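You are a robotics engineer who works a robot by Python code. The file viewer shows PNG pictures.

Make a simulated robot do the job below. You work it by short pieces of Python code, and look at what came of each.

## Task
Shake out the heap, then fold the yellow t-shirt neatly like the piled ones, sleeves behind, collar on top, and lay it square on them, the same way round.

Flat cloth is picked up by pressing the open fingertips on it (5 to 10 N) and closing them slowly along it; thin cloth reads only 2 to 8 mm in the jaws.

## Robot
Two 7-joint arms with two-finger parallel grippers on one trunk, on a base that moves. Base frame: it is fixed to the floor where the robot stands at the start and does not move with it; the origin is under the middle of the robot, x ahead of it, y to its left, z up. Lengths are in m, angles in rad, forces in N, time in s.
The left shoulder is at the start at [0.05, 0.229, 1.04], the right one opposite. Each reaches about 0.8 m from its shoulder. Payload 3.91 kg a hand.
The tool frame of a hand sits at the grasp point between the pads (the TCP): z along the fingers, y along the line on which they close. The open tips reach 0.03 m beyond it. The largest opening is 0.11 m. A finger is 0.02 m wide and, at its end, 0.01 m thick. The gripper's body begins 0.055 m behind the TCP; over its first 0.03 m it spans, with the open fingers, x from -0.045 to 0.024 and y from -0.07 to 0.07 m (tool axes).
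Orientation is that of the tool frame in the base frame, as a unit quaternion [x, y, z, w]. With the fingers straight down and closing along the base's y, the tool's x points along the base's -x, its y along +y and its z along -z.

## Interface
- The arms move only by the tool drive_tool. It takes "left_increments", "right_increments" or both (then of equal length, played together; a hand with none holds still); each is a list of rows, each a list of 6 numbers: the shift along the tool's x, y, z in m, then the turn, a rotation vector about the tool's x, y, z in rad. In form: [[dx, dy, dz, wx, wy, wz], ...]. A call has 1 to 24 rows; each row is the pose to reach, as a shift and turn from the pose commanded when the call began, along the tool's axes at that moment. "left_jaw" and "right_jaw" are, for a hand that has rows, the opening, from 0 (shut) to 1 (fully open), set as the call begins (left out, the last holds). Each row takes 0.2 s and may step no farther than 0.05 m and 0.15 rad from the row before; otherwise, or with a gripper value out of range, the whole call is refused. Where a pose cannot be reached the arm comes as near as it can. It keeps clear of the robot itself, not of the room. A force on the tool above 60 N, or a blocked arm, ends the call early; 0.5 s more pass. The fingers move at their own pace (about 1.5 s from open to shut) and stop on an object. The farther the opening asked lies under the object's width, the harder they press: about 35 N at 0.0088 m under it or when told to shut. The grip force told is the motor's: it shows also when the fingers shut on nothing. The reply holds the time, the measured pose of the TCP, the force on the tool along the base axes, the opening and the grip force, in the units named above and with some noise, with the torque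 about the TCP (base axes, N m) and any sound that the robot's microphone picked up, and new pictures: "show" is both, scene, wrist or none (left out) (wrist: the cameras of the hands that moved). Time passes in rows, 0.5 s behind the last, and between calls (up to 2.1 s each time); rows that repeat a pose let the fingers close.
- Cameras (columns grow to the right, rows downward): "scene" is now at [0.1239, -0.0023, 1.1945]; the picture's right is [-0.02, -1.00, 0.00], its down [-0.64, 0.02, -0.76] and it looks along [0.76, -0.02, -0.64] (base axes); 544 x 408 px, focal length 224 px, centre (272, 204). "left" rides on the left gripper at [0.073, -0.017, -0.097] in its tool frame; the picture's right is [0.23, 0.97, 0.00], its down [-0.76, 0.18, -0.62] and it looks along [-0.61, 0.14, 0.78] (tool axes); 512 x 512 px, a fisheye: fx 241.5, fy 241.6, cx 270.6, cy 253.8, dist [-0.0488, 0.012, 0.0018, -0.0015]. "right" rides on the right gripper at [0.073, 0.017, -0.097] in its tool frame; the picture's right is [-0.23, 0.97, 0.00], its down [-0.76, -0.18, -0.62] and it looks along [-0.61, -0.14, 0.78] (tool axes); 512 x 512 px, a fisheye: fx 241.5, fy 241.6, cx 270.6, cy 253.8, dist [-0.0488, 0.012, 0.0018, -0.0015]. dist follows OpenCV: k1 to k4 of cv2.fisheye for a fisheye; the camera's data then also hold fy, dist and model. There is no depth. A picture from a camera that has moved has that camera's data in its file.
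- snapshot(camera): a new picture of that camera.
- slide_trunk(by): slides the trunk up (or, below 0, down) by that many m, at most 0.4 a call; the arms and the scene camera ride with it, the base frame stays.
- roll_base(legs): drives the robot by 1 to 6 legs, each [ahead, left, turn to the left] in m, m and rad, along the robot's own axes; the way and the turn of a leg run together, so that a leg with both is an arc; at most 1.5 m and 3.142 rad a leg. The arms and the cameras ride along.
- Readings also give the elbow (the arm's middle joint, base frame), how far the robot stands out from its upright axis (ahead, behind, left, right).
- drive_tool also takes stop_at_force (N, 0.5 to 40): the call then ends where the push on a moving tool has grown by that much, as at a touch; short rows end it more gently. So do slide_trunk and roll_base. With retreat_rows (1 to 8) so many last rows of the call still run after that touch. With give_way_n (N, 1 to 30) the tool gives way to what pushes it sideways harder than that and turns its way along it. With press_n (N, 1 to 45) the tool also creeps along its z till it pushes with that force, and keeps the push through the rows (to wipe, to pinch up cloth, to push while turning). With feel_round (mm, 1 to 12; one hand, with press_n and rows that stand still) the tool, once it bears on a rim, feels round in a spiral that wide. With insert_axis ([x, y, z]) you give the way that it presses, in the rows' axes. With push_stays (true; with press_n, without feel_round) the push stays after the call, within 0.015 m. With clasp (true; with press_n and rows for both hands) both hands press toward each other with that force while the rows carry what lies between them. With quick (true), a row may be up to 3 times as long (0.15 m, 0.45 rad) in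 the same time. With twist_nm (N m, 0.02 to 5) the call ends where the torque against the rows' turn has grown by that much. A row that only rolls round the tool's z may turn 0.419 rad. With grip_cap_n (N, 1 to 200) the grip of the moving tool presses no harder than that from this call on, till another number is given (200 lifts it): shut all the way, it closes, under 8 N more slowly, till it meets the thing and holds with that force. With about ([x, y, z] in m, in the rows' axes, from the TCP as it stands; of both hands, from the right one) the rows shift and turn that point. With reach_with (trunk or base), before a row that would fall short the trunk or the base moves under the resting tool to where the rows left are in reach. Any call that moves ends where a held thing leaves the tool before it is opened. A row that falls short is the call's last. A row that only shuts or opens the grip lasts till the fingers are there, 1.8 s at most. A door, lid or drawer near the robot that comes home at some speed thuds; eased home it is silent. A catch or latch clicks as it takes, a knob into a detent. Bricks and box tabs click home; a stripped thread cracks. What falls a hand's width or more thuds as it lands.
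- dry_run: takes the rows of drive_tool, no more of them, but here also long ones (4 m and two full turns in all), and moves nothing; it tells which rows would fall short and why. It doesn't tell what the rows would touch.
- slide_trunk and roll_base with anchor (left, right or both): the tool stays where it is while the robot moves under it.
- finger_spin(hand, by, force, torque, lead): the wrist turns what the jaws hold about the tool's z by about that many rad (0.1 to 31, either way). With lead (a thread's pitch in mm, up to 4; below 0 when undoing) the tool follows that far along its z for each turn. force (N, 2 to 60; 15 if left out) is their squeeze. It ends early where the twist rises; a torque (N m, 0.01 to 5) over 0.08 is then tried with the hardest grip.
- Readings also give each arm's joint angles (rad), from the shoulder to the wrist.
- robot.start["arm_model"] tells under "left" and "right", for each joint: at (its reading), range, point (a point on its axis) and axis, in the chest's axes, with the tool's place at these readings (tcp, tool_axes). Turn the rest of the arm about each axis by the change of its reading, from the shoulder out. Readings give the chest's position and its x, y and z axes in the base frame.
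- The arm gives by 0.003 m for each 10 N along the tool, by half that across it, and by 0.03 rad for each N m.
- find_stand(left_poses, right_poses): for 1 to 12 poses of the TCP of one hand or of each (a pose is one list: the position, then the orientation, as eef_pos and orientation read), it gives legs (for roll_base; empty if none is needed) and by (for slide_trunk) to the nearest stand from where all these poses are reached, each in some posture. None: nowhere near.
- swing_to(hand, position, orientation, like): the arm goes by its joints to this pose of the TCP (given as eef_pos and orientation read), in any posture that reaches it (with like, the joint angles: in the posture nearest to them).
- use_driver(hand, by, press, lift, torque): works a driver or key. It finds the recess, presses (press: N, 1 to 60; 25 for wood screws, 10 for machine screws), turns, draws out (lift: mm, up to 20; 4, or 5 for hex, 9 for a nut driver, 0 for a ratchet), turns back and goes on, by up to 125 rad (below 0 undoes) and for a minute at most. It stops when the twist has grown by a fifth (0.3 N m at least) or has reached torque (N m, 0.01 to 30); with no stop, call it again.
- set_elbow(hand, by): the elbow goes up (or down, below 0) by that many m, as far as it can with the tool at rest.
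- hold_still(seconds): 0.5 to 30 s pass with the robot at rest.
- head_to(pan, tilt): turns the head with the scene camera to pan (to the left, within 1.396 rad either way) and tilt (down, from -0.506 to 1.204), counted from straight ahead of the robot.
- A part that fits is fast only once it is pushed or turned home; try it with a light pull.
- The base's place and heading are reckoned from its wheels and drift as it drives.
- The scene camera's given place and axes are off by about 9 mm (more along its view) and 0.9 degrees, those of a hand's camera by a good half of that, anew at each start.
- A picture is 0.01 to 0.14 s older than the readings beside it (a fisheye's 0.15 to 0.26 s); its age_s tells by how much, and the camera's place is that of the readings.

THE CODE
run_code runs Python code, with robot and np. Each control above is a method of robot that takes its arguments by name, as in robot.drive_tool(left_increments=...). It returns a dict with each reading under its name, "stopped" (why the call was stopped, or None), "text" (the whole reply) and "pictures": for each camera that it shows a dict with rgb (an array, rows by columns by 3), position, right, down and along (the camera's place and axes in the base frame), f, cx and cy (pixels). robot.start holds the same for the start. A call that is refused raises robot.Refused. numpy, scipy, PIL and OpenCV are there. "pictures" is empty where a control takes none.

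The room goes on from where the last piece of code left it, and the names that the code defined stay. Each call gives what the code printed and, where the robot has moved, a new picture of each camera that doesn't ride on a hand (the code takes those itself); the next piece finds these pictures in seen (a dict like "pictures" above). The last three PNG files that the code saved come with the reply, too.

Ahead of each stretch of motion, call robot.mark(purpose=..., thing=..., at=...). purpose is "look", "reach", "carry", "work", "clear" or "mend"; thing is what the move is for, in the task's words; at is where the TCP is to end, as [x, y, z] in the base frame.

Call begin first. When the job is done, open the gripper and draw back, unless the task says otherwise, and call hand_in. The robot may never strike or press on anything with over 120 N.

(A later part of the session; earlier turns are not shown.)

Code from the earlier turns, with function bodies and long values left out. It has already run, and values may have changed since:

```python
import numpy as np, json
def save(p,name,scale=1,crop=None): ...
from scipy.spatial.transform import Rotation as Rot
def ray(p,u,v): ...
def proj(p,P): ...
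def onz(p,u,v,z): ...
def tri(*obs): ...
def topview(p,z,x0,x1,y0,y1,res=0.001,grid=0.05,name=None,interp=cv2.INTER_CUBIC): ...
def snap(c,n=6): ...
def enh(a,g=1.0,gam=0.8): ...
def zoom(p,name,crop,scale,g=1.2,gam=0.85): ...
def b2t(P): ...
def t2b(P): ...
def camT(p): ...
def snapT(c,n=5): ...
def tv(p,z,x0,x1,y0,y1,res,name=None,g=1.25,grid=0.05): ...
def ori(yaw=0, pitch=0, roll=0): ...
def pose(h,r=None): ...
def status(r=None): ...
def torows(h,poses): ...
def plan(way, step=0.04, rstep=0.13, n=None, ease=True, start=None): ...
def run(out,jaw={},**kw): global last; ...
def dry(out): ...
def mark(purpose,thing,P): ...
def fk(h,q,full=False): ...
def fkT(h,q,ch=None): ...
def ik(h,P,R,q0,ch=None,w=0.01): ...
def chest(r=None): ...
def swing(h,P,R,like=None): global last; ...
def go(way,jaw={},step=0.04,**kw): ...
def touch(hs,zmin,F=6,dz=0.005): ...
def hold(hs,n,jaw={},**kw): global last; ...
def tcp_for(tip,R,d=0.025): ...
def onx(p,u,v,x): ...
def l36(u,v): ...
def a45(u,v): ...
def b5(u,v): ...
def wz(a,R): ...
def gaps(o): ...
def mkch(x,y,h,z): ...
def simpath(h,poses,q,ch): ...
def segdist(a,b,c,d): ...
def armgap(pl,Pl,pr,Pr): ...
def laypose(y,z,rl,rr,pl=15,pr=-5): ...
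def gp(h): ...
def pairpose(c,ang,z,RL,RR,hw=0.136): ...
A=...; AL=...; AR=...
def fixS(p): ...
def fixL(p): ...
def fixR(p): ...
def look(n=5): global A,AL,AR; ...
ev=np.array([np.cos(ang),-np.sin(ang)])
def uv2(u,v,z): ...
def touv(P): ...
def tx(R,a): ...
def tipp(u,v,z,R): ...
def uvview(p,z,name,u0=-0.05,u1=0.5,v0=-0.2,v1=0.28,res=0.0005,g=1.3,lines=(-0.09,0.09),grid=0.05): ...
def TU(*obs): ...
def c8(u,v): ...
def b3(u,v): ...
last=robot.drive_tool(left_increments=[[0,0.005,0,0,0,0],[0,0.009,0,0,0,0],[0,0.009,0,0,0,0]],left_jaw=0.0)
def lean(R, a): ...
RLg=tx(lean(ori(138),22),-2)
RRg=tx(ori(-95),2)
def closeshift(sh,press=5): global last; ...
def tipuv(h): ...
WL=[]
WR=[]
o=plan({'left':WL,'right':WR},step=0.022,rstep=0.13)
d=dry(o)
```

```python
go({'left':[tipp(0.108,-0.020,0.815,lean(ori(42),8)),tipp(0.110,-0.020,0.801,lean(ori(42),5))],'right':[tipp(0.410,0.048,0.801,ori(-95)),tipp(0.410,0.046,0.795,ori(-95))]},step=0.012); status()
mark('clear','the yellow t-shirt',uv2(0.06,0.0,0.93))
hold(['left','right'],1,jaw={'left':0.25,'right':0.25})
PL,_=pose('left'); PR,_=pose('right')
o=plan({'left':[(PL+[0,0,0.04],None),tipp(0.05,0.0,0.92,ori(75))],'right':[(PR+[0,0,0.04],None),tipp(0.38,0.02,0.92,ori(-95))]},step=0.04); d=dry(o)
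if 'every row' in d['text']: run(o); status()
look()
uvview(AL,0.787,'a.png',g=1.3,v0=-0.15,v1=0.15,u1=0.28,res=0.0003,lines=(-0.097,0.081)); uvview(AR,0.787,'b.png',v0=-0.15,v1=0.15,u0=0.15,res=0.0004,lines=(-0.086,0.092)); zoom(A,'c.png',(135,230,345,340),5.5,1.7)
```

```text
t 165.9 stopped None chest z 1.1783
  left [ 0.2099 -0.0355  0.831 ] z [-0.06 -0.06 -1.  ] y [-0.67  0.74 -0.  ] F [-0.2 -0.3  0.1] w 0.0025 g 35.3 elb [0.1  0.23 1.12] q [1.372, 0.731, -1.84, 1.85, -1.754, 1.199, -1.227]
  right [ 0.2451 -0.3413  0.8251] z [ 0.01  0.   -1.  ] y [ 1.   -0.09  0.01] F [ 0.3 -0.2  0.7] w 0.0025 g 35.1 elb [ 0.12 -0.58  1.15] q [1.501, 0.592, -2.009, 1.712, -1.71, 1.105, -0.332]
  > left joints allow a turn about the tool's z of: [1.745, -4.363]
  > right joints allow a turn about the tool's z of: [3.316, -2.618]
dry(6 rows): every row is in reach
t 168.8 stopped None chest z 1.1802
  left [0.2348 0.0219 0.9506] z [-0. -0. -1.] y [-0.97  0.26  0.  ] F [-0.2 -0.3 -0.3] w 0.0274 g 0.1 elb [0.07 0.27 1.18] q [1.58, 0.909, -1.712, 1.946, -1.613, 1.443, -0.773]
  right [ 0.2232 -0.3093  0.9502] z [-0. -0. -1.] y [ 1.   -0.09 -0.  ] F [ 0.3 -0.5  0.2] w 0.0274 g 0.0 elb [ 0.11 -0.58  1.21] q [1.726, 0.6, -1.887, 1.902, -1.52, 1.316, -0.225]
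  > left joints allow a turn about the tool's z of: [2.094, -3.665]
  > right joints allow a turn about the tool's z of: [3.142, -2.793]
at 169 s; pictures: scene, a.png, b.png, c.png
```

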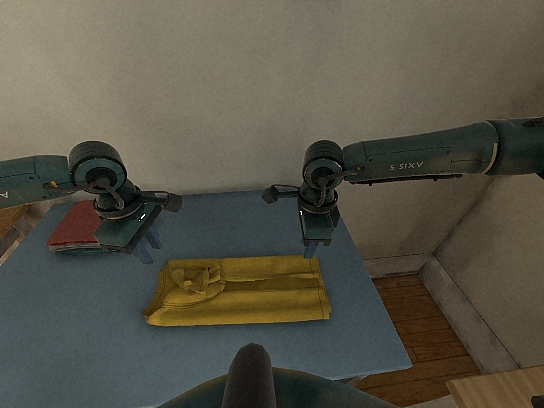

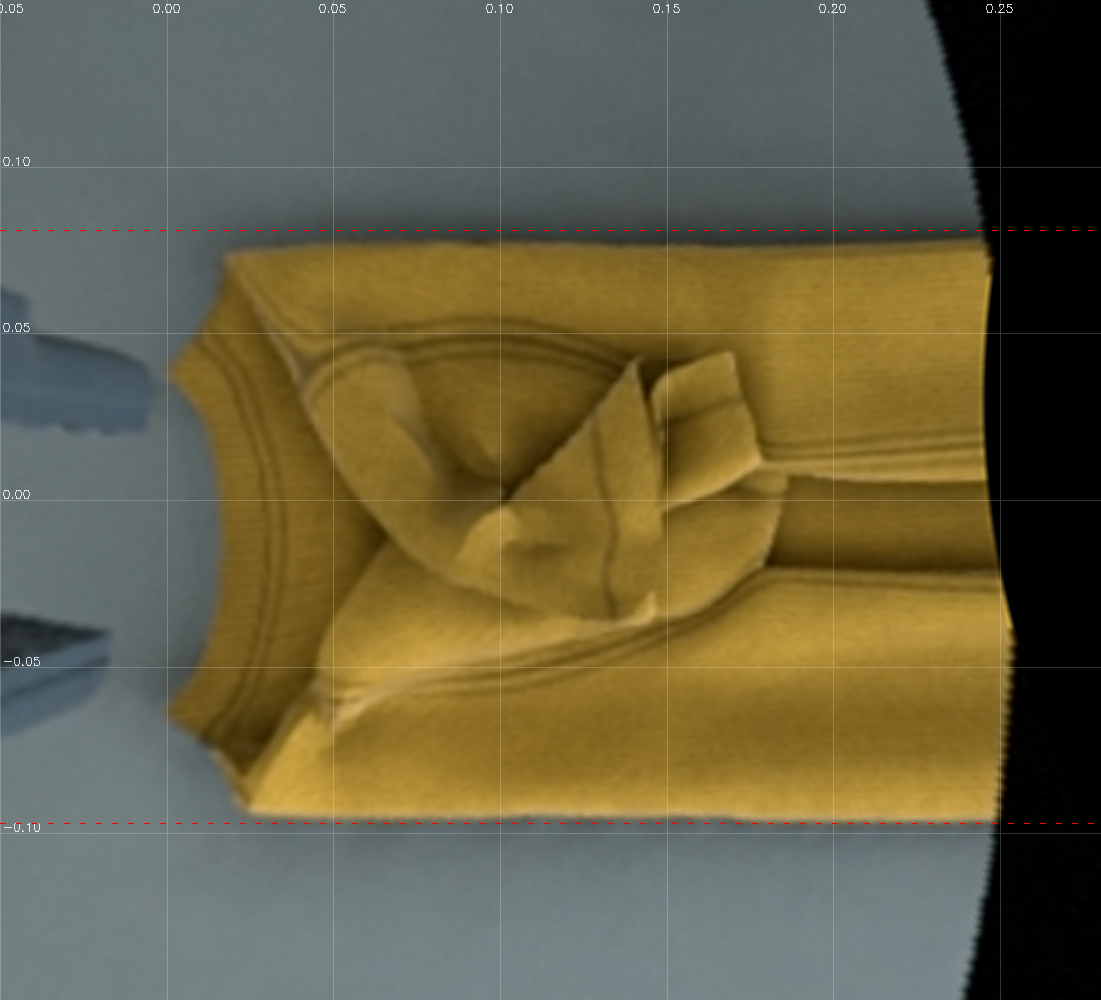

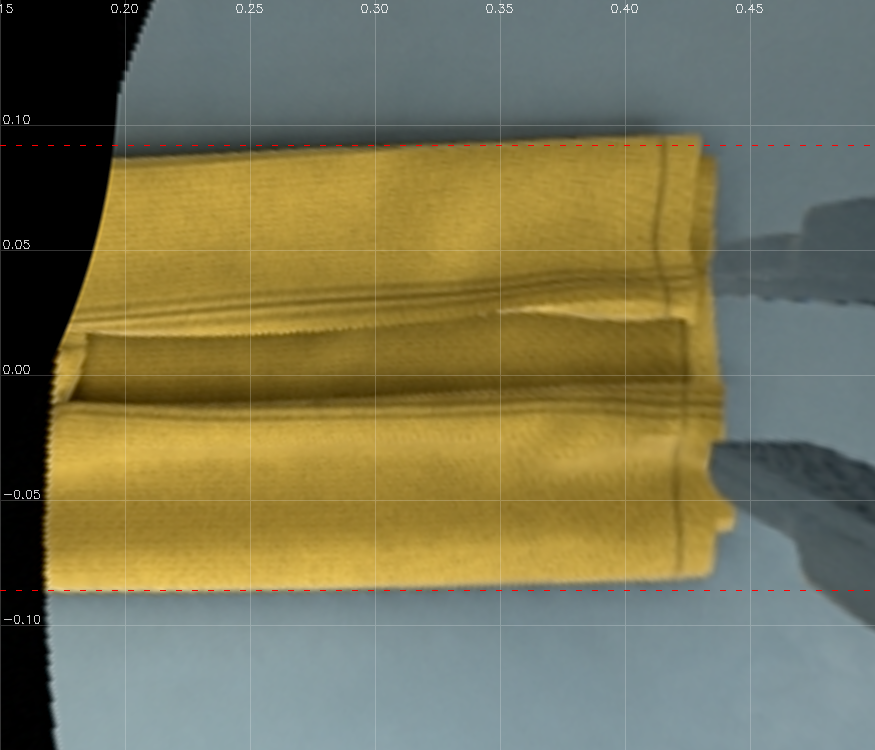

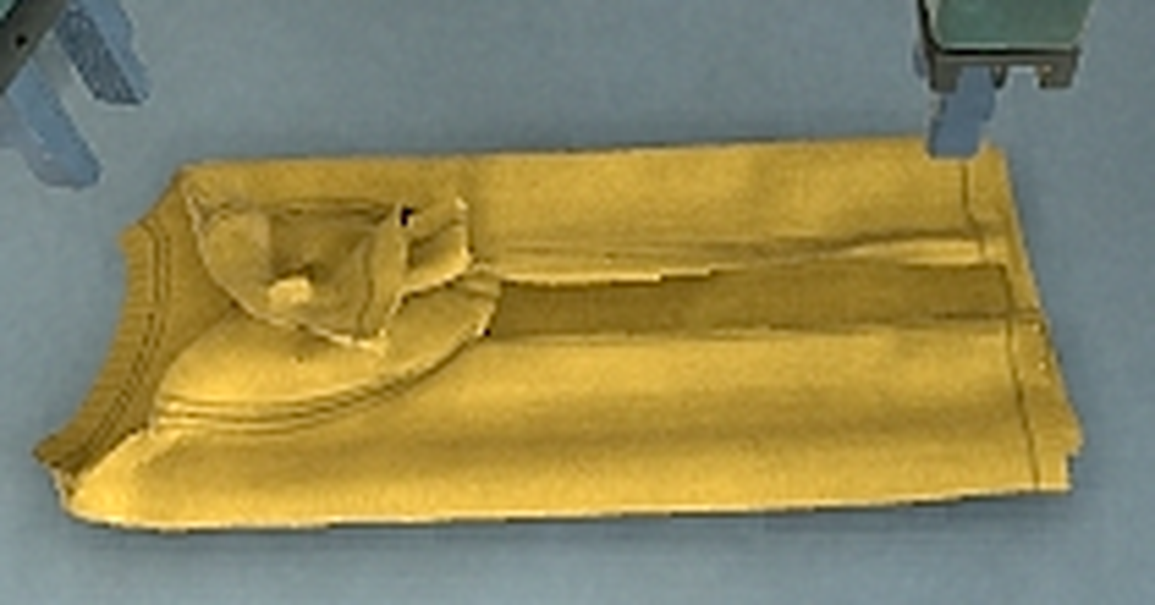

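```python
AL5=AL; A5=A
RLg=ori(95)
mark('mend','the far sleeve of the yellow t-shirt',uv2(0.15,0.035,0.83))
go({'left':[tipp(0.148,0.030,0.85,RLg)]},jaw={'left':0.32},step=0.035); status()
look()
uvview(AL,0.805,'a.png',g=1.3,u0=0.03,u1=0.25,v0=-0.1,v1=0.1,res=0.0002,grid=0.02,lines=()); uvview(AL5,0.805,'b.png',g=1.3,u0=0.03,u1=0.25,v0=-0.1,v1=0.1,res=0.0002,grid=0.02,lines=());zoom(A,'c.png',(135,230,265,330),8,1.7)
print(touv(AL['position']),AL['position'][2],touv(AL5['position']),AL5['position'][2])
```

```text
t 170.1 stopped None chest z 1.1773
  left [ 0.2549 -0.0793  0.8784] z [-0.    0.01 -1.  ] y [-1.   -0.08  0.  ] F [ 0.  -0.2 -0.2] w 0.0356 g 0.1 elb [0.14 0.18 1.14] q [1.461, 0.555, -1.773, 1.728, -1.71, 1.337, -0.269]
  right [ 0.2234 -0.3095  0.9499] z [-0. -0. -1.] y [ 1.   -0.09 -0.  ] F [ 0.  -0.3  0.1] w 0.0274 g 0.1 elb [ 0.11 -0.58  1.22] q [1.752, 0.595, -1.911, 1.902, -1.503, 1.302, -0.227]
  > left joints allow a turn about the tool's z of: [2.618, -3.316]
[0.2169 0.0598] 0.9746999999999999 [0.1228 0.005 ] 1.0473999999999999
at 170 s; pictures: scene, a.png, b.png, c.png
```

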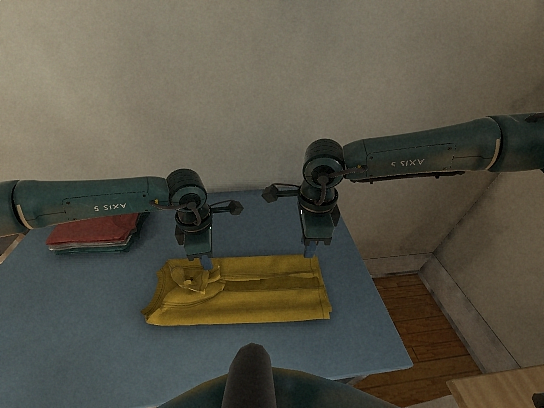

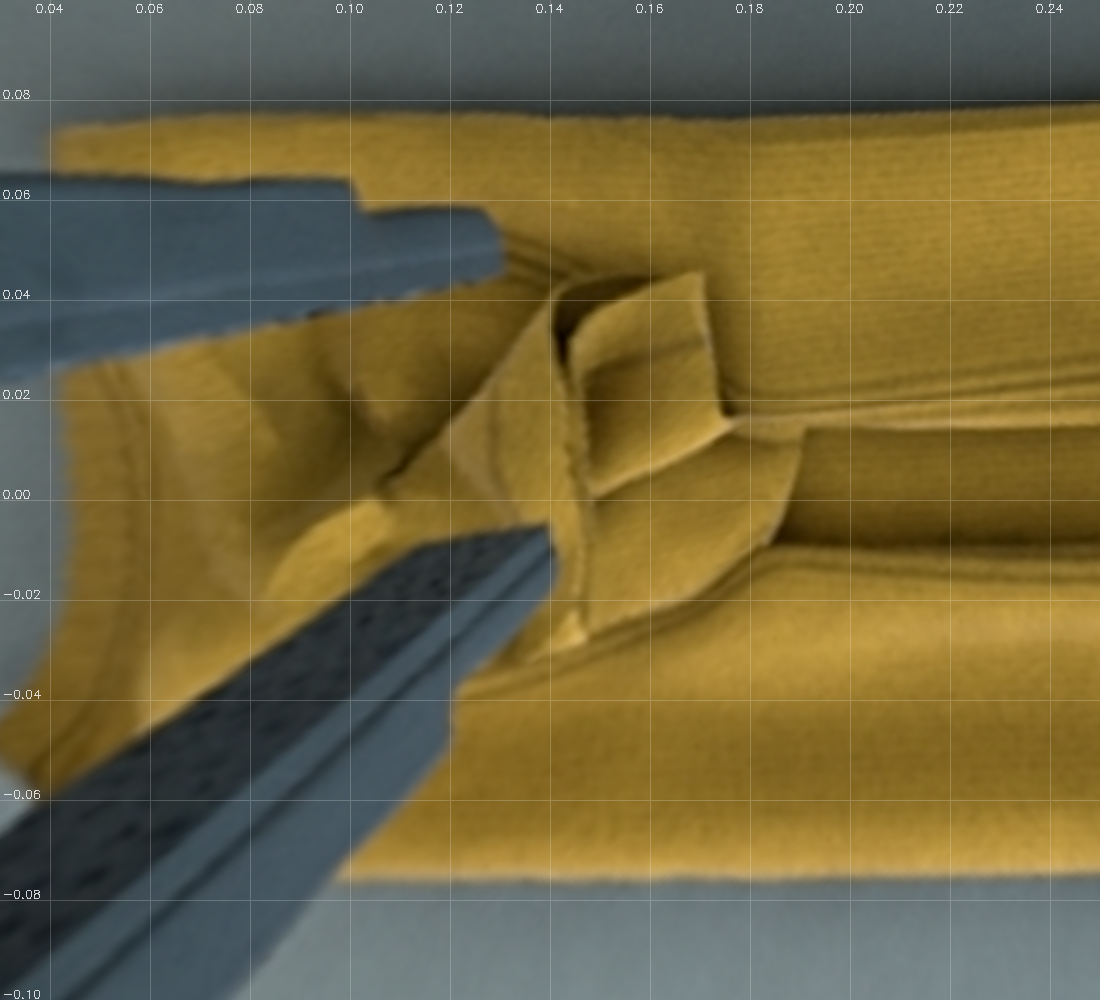

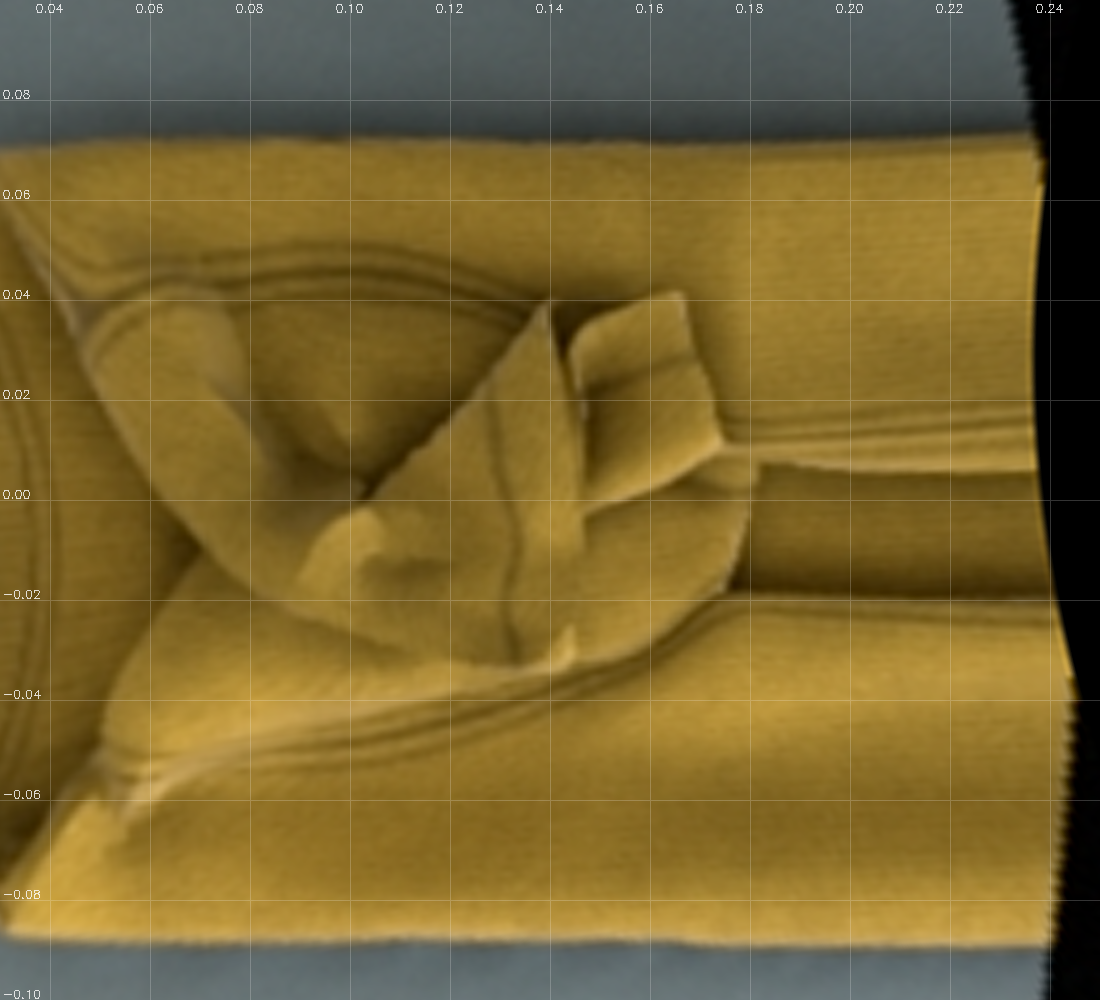

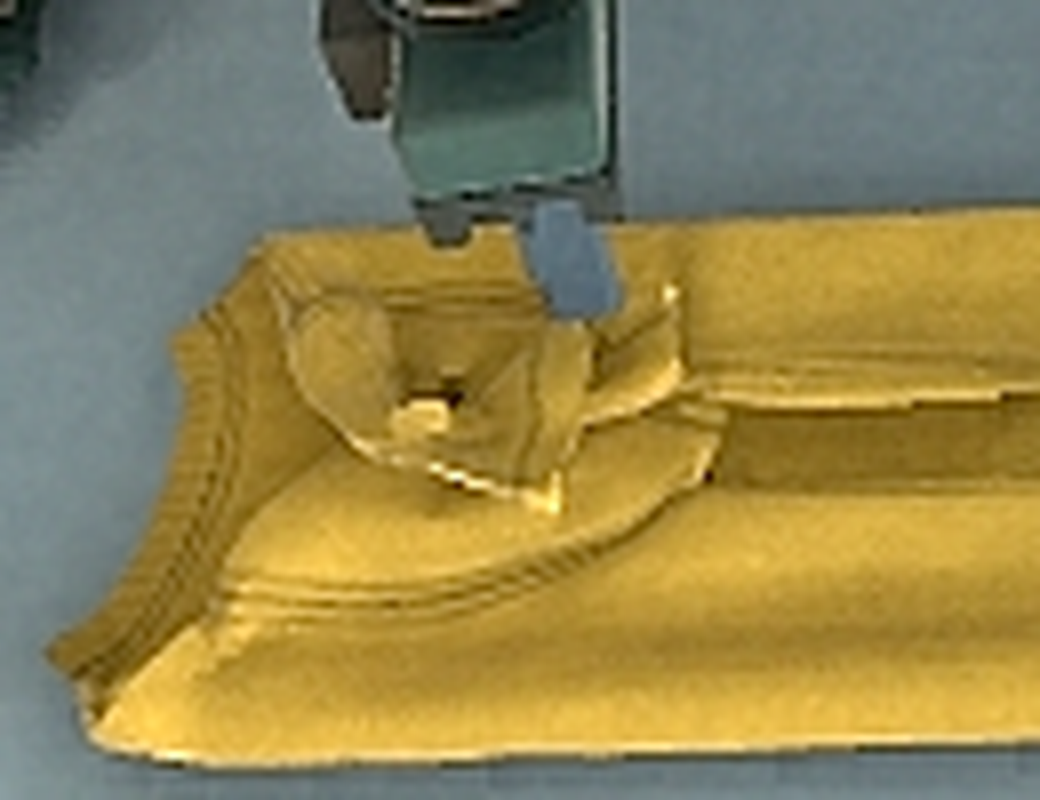

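```python
RLg=ori(108)
go({'left':[tipp(0.158,0.039,0.815,RLg),tipp(0.158,0.039,0.7905,RLg)]},jaw={'left':0.28},step=0.018); status()
last=robot.drive_tool(left_increments=[[0,0.005,0,0,0,0],[0,0.009,0,0,0,0],[0,0.009,0,0,0,0]],left_jaw=0.0); status()
if last['left_width']>0.0012:
    go({'left':[tipp(0.163,0.022,0.810,RLg),tipp(0.168,0.005,0.814,ori(100))]},step=0.01); status()
look()
zoom(AL,'b.png',(100,20,450,320),3,1.3); zoom(A,'c.png',(135,230,265,330),8,1.7)
```

```text
t 171.3 stopped None chest z 1.1773
  left [ 0.2624 -0.0906  0.8208] z [-0. -0. -1.] y [-0.95 -0.31  0.  ] F [-0.1 -0.   0.2] w 0.0305 g 0.0 elb [0.14 0.17 1.11] q [1.346, 0.483, -1.798, 1.595, -1.787, 1.25, -0.07]
  right [ 0.2233 -0.3095  0.95  ] z [-0. -0. -1.] y [ 1.   -0.09 -0.  ] F [ 0.3 -0.1  0. ] w 0.0274 g 0.2 elb [ 0.11 -0.58  1.22] q [1.752, 0.597, -1.909, 1.902, -1.503, 1.302, -0.227]
  > left joints allow a turn about the tool's z of: [2.967, -3.142]
t 172.3 stopped None chest z 1.1772
  left [ 0.2537 -0.0935  0.8214] z [ 0.01 -0.   -1.  ] y [-0.95 -0.31 -0.01] F [ 0.1 -0.3 -0.2] w 0.0028 g 6.7 elb [0.14 0.17 1.11] q [1.346, 0.49, -1.803, 1.635, -1.808, 1.248, -0.031]
  right [ 0.2233 -0.3095  0.9499] z [-0. -0. -1.] y [ 1.   -0.09 -0.  ] F [ 0.  -0.2  0.2] w 0.0274 g 0.0 elb [ 0.11 -0.58  1.22] q [1.752, 0.597, -1.909, 1.902, -1.501, 1.302, -0.227]
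  > left joints allow a turn about the tool's z of: [2.967, -3.142]
t 173.6 stopped None chest z 1.1772
  left [ 0.2284 -0.096   0.8441] z [-0. -0. -1.] y [-0.98 -0.18  0.  ] F [-0.1 -0.2 -0.4] w 0.0028 g 6.9 elb [0.14 0.18 1.12] q [1.384, 0.525, -1.799, 1.766, -1.798, 1.29, -0.086]
  right [ 0.2234 -0.3095  0.9499] z [-0. -0. -1.] y [ 1.   -0.09 -0.  ] F [ 0.  -0.1  0. ] w 0.0274 g 0.1 elb [ 0.11 -0.58  1.22] q [1.752, 0.597, -1.909, 1.902, -1.501, 1.302, -0.227]
  > left joints allow a turn about the tool's z of: [2.793, -3.142]
at 174 s; pictures: scene, b.png, c.png
```

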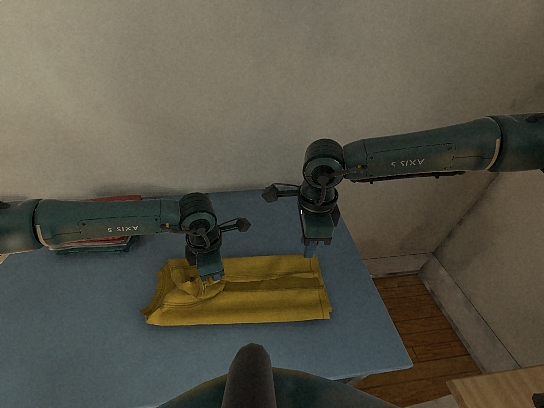

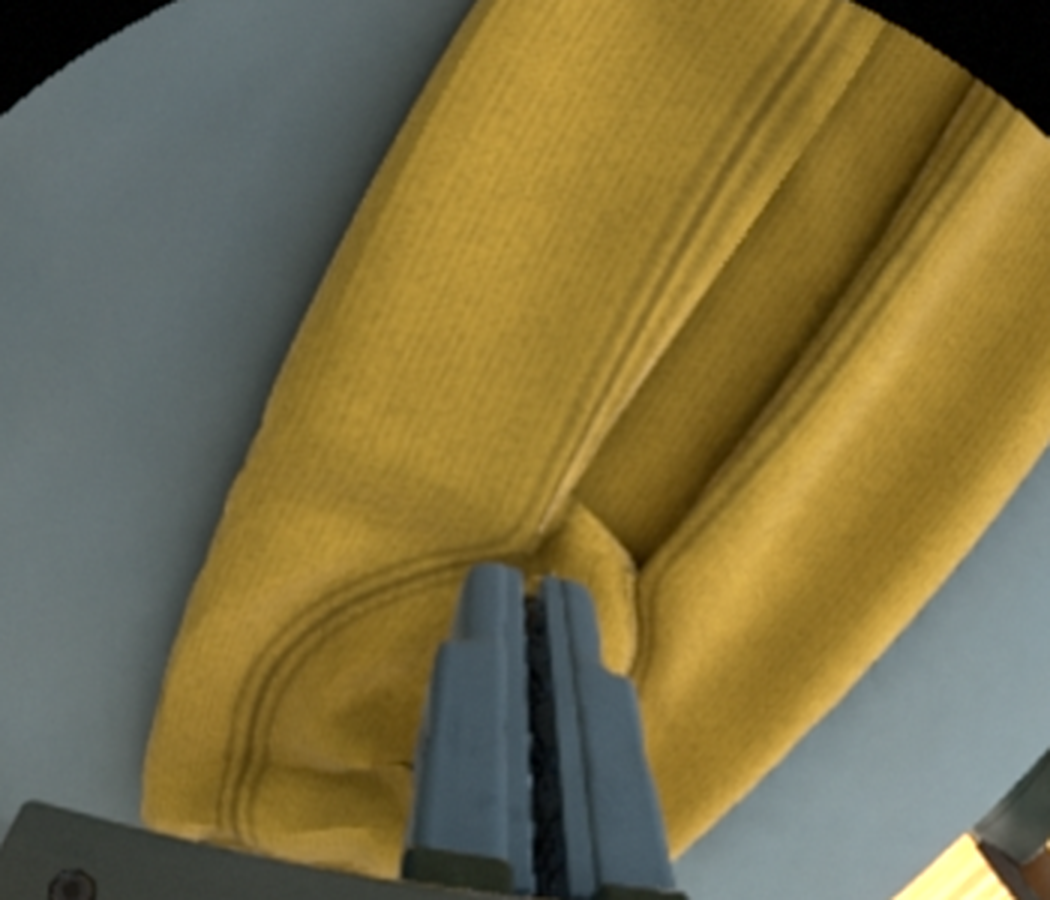

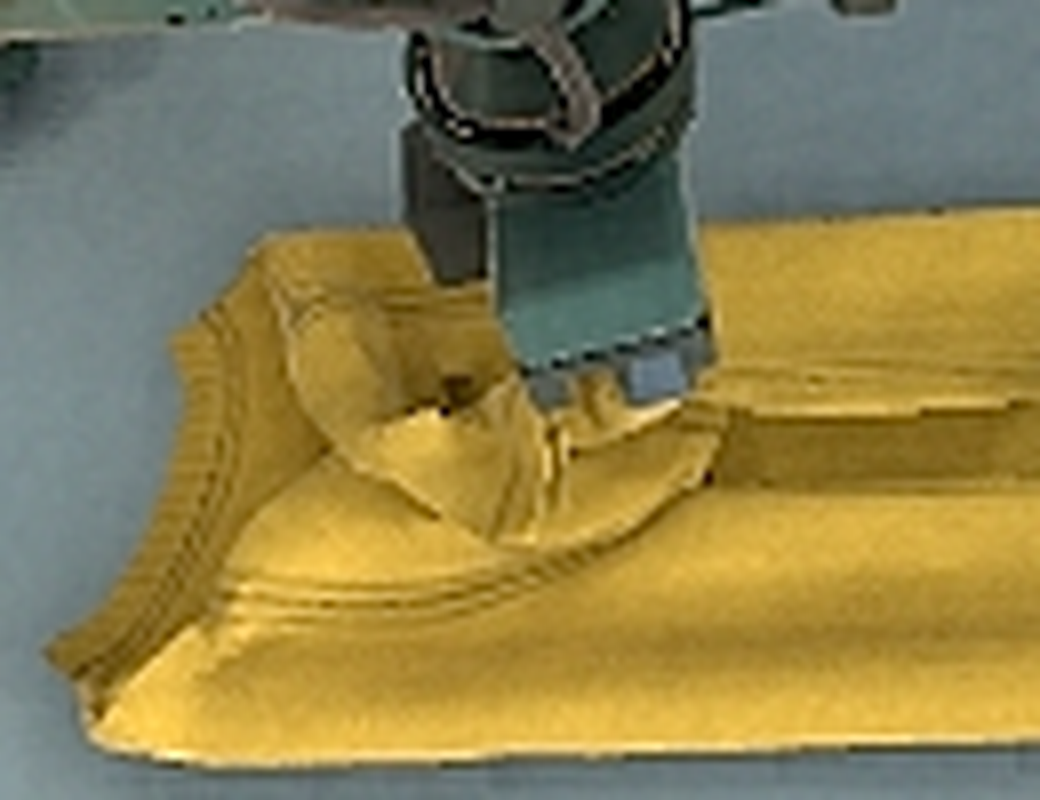

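```python
go({'left':[tipp(0.176,-0.008,0.808,ori(90)),tipp(0.180,-0.013,0.796,ori(80))]},step=0.01)
hold(['left'],1,jaw={'left':0.25}); status()
PL,_=pose('left'); PR,_=pose('right')
RLh=tx(lean(ori(-5),-6),-2); RRh=tx(lean(ori(-185),-6),2)
print(RLh.round(2),RRh.round(2))
o=plan({'left':[(PL+[0,0,0.05],None),tipp(0.28,-0.06,0.89,ori(35)),tipp(0.425,-0.064,0.85,RLh),tipp(0.43,-0.064,0.78,RLh)],
        'right':[(PR+[0.02,-0.01,0.0],ori(-110)),tipp(0.43,0.07,0.90,ori(-150)),tipp(0.43,0.072,0.85,RRh),tipp(0.43,0.072,0.78,RRh)]},step=0.04); d=dry(o)
```

```text
t 175.6 stopped None chest z 1.1772
  left [ 0.2081 -0.1073  0.8262] z [ 0.01 -0.   -1.  ] y [-0.98  0.18 -0.01] F [-0.1 -0.2 -0.2] w 0.0277 g 0.0 elb [0.14 0.17 1.11] q [1.365, 0.497, -1.847, 1.803, -1.848, 1.251, -0.353]
  right [ 0.2234 -0.3095  0.9499] z [-0. -0. -1.] y [ 1.   -0.09 -0.  ] F [ 0.1 -0.5  0.3] w 0.0274 g 0.1 elb [ 0.11 -0.58  1.22] q [1.752, 0.597, -1.909, 1.902, -1.503, 1.302, -0.227]
  > left joints allow a turn about the tool's z of: [2.618, -3.491]
[[-0.99  0.08  0.11]
 [ 0.09  1.    0.03]
 [-0.1   0.03 -0.99]] [[ 0.99 -0.09 -0.1 ]
 [-0.09 -1.    0.04]
 [-0.1  -0.03 -0.99]]
dry(16 rows): every row is in reach
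at 176 s; pictures: scene
```

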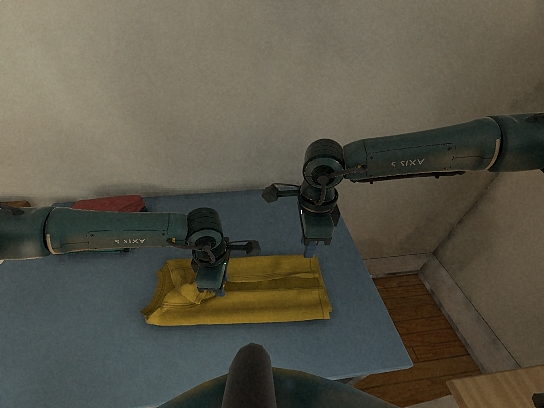

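```python
def rolled(R,a): # lean about the strip's cross axis; a>0: fingers point toward the collar end
    return Rot.from_rotvec(np.r_[ev,0]*np.radians(a)).as_matrix()@R
RL0=lean(ori(-5),-6); RR0=lean(ori(-185),-4)
FP=[(0.372,0.835,0,4),(0.30,0.912,0,12),(0.228,0.948,0,20),(0.16,0.925,0,26),(0.10,0.868,0,30),(0.06,0.828,0,30)]
FL=[tipp(u,-0.066,z,rolled(RL0,a)) for u,z,a,b in FP]; FR=[tipp(u,0.066,z,rolled(RR0,b)) for u,z,a,b in FP]
pre={'left':[(PL+[0,0,0.05],None),tipp(0.28,-0.06,0.89,ori(35)),tipp(0.425,-0.064,0.845,RLh)],
     'right':[(PR+[0.02,-0.01,0.0],ori(-110)),tipp(0.43,0.07,0.90,ori(-150)),tipp(0.428,0.072,0.845,RRh)]}
oo=plan({'left':pre['left']+[tipp(0.43,-0.064,0.78,RLh)]+FL+[tipp(0.048,-0.068,0.797,RL0)],'right':pre['right']+[tipp(0.43,0.072,0.78,RRh)]+FR+[tipp(0.048,0.062,0.80,rolled(RR0,30))]},step=0.04); d=dry(oo)
o=plan(pre,step=0.04)
if 'every row' in d['text']:
    mark('reach','the hem of the yellow t-shirt',uv2(0.43,-0.064,0.81))
    run(o,jaw={'left':0.42,'right':0.42}); status()
    look()
    uvview(AL,0.787,'a.png',g=1.3,v0=-0.15,v1=0.15,u0=0.15,res=0.00035,grid=0.02,lines=()); uvview(AR,0.787,'b.png',v0=-0.15,v1=0.15,u0=0.15,res=0.00035,grid=0.02,lines=()); zoom(A,'c.png',(135,200,375,350),4.5,1.7)
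```

```text
dry(29 rows): every row is in reach
t 178.9 stopped None chest z 1.1779
  left [ 0.1315 -0.3467  0.8748] z [ 0.1   0.03 -0.99] y [0.08 1.   0.04] F [-0.5 -0.2 -0.2] w 0.0459 g 0.1 elb [ 0.15 -0.06  1.14] q [1.456, -0.271, -1.84, 1.456, -1.749, 1.37, -1.433]
  right [ 0.2728 -0.363   0.8741] z [-0.1   0.04 -0.99] y [-0.09 -1.   -0.03] F [ 0.2 -0.2  0.2] w 0.0465 g 0.1 elb [ 0.11 -0.58  1.18] q [1.597, 0.62, -1.976, 1.588, -1.438, 1.206, 0.993]
  > left joints allow a turn about the tool's z of: [1.571, -4.887]
  > right joints allow a turn about the tool's z of: [2.094, -4.014]
at 179 s; pictures: scene, a.png, b.png, c.png
```

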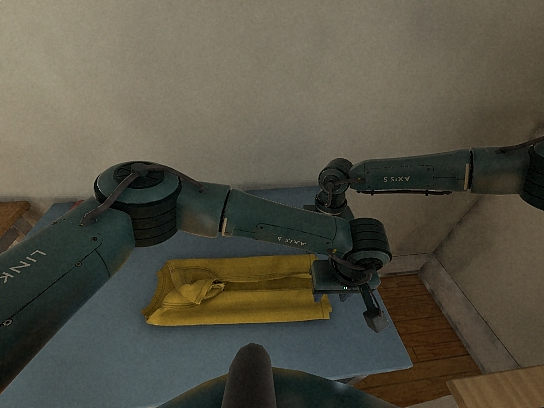

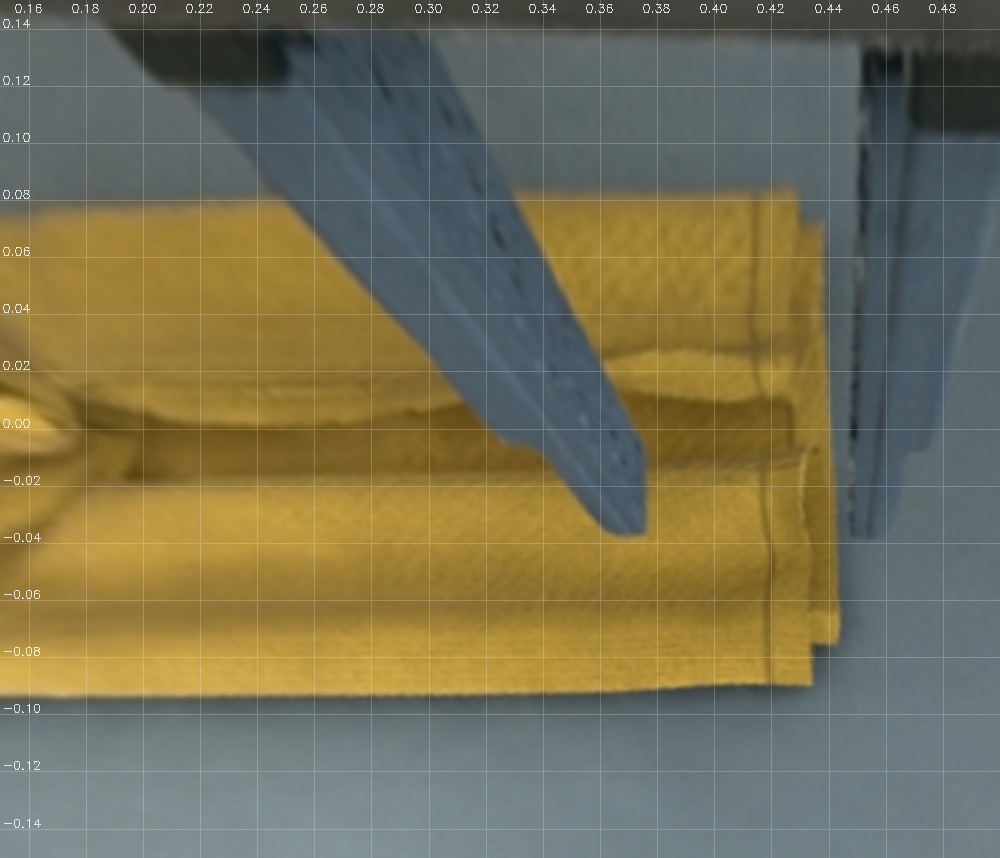

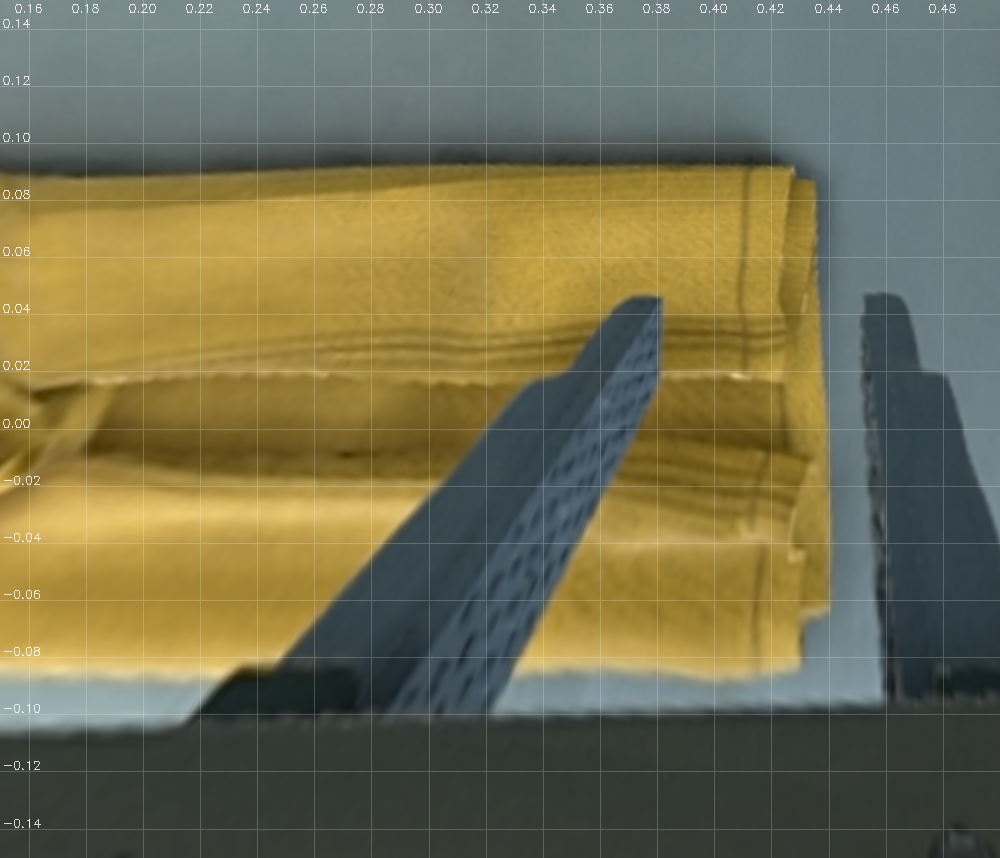

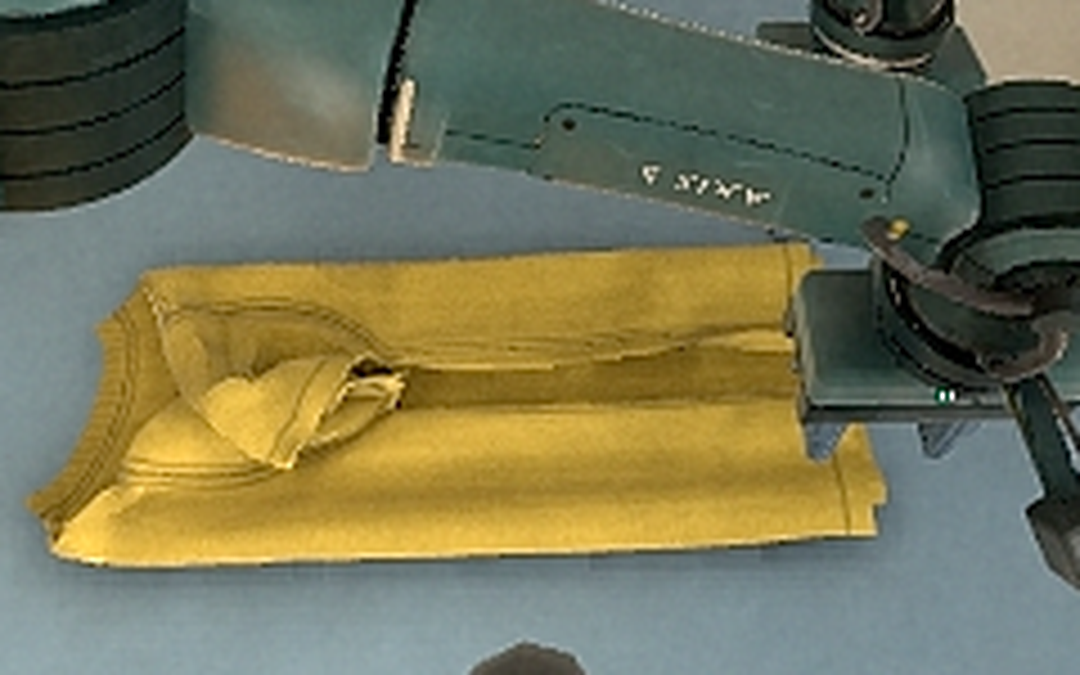

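```python
RLh=tx(lean(ori(-5),-6),-3.5); RRh=tx(lean(ori(-185),-6),3.5)
go({'left':[tipp(0.431,-0.066,0.815,RLh),tipp(0.431,-0.066,0.790,RLh)],'right':[tipp(0.425,0.068,0.815,RRh),tipp(0.425,0.068,0.792,RRh)]},step=0.02,jaw={'left':0.46,'right':0.46})
mark('work','fold the hem of the yellow t-shirt up to the shoulders',uv2(0.41,-0.066,0.812))
hold(['left','right'],8,press_n=6); status()
look(3)
zoom(AL,'a.png',(130,70,430,320),3,1.2); zoom(AR,'b.png',(130,70,430,320),3,1.2)
```

```text
t 181.6 stopped None chest z 1.1781
  left [ 0.13   -0.353   0.8095] z [ 0.11  0.05 -0.99] y [0.09 0.99 0.06] F [0.1 1.8 7.4] w 0.0507 g 0.0 elb [ 0.14 -0.08  1.1 ] q [1.337, -0.339, -1.962, 1.309, -1.82, 1.286, -1.466]
  right [ 0.2677 -0.3596  0.816 ] z [-0.09  0.07 -0.99] y [-0.08 -0.99 -0.06] F [-0.3 -1.8  5.1] w 0.0504 g 0.0 elb [ 0.12 -0.58  1.14] q [1.477, 0.592, -1.998, 1.529, -1.51, 1.089, 0.977]
  > left joints allow a turn about the tool's z of: [1.571, -4.887]
  > right joints allow a turn about the tool's z of: [2.094, -3.84]
at 182 s; pictures: scene, a.png, b.png
```

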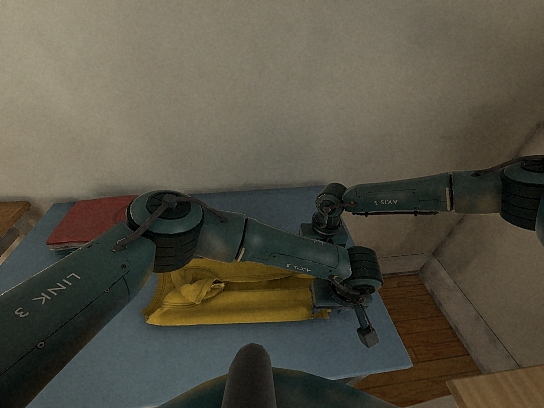

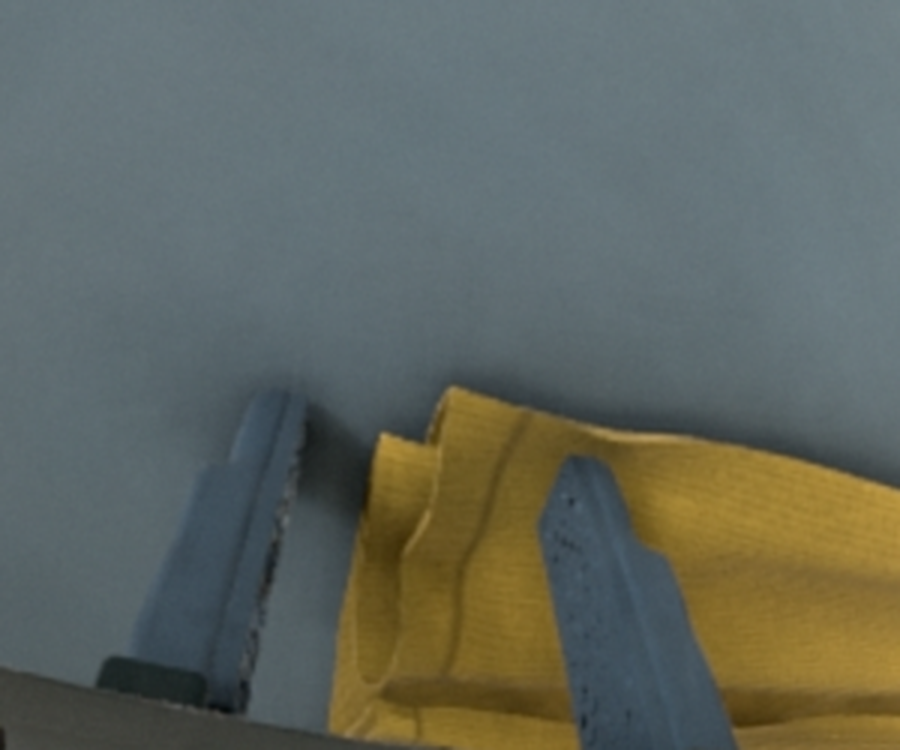

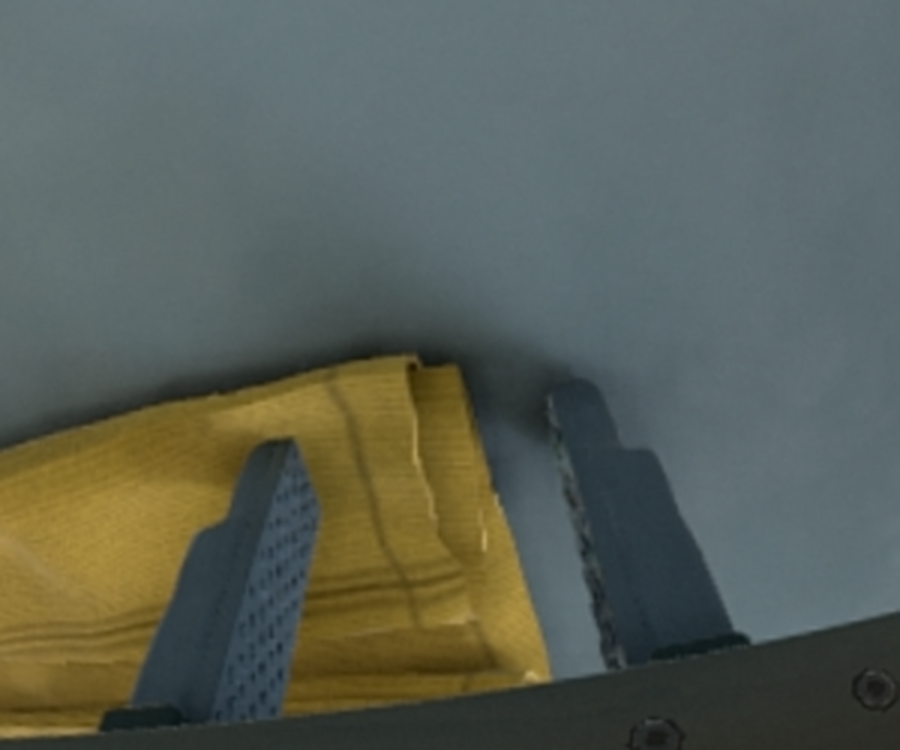

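```python
closeshift({'left':0.019,'right':-0.019},6); status(); print(tipuv('left'),tipuv('right'))
look(3)
zoom(AL,'a.png',(130,70,430,320),3,1.2)
vl=tipuv('left')[0][1]; vr=tipuv('right')[0][1]
if min(last['left_width'],last['right_width'])>0.002:
    go({'left':[tipp(0.400,vl,0.805,RL0),tipp(0.372,vl,0.838,RL0)],'right':[tipp(0.396,vr,0.81,RR0),tipp(0.368,vr,0.843,rolled(RR0,4))]},step=0.022); status()
    look(4)
    zoom(AL,'b.png',(100,20,512,340),2.6,1.3); zoom(AR,'c.png',(30,20,442,340),2.6,1.2)
```

```text
t 182.7 stopped None chest z 1.1781
  left [ 0.1313 -0.3342  0.81  ] z [ 0.11  0.05 -0.99] y [0.08 0.99 0.06] F [-0.2 -1.2  4.4] w 0.0039 g 35.0 elb [ 0.14 -0.07  1.11] q [1.354, -0.279, -1.969, 1.395, -1.834, 1.278, -1.433]
  right [ 0.2694 -0.3399  0.8169] z [-0.1   0.07 -0.99] y [-0.09 -0.99 -0.06] F [-1.2 -1.   6.4] w 0.0042 g 34.7 elb [ 0.12 -0.56  1.14] q [1.471, 0.541, -1.988, 1.508, -1.503, 1.101, 1.005]
  > left joints allow a turn about the tool's z of: [1.571, -4.887]
  > right joints allow a turn about the tool's z of: [1.92, -4.014]
(array([ 0.4119, -0.0651]), np.float64(0.7802)) (array([0.4044, 0.0666]), np.float64(0.7871))
t 184.6 stopped None chest z 1.178
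  left [ 0.1362 -0.2922  0.8649] z [ 0.1  -0.   -0.99] y [0.08 1.   0.01] F [-0.2 -0.2 -0.4] w 0.0039 g 35.0 elb [ 0.17 -0.01  1.14] q [1.48, -0.089, -1.887, 1.669, -1.799, 1.297, -1.388]
  right [ 0.2717 -0.3047  0.8703] z [-0.06  0.07 -1.  ] y [-0.09 -0.99 -0.07] F [-0.2  0.1 -0.2] w 0.0042 g 35.0 elb [ 0.13 -0.55  1.17] q [1.562, 0.504, -1.937, 1.583, -1.485, 1.169, 1.112]
  > left joints allow a turn about the tool's z of: [1.571, -4.887]
  > right joints allow a turn about the tool's z of: [1.92, -4.014]
at 185 s; pictures: scene, a.png, b.png, c.png
```

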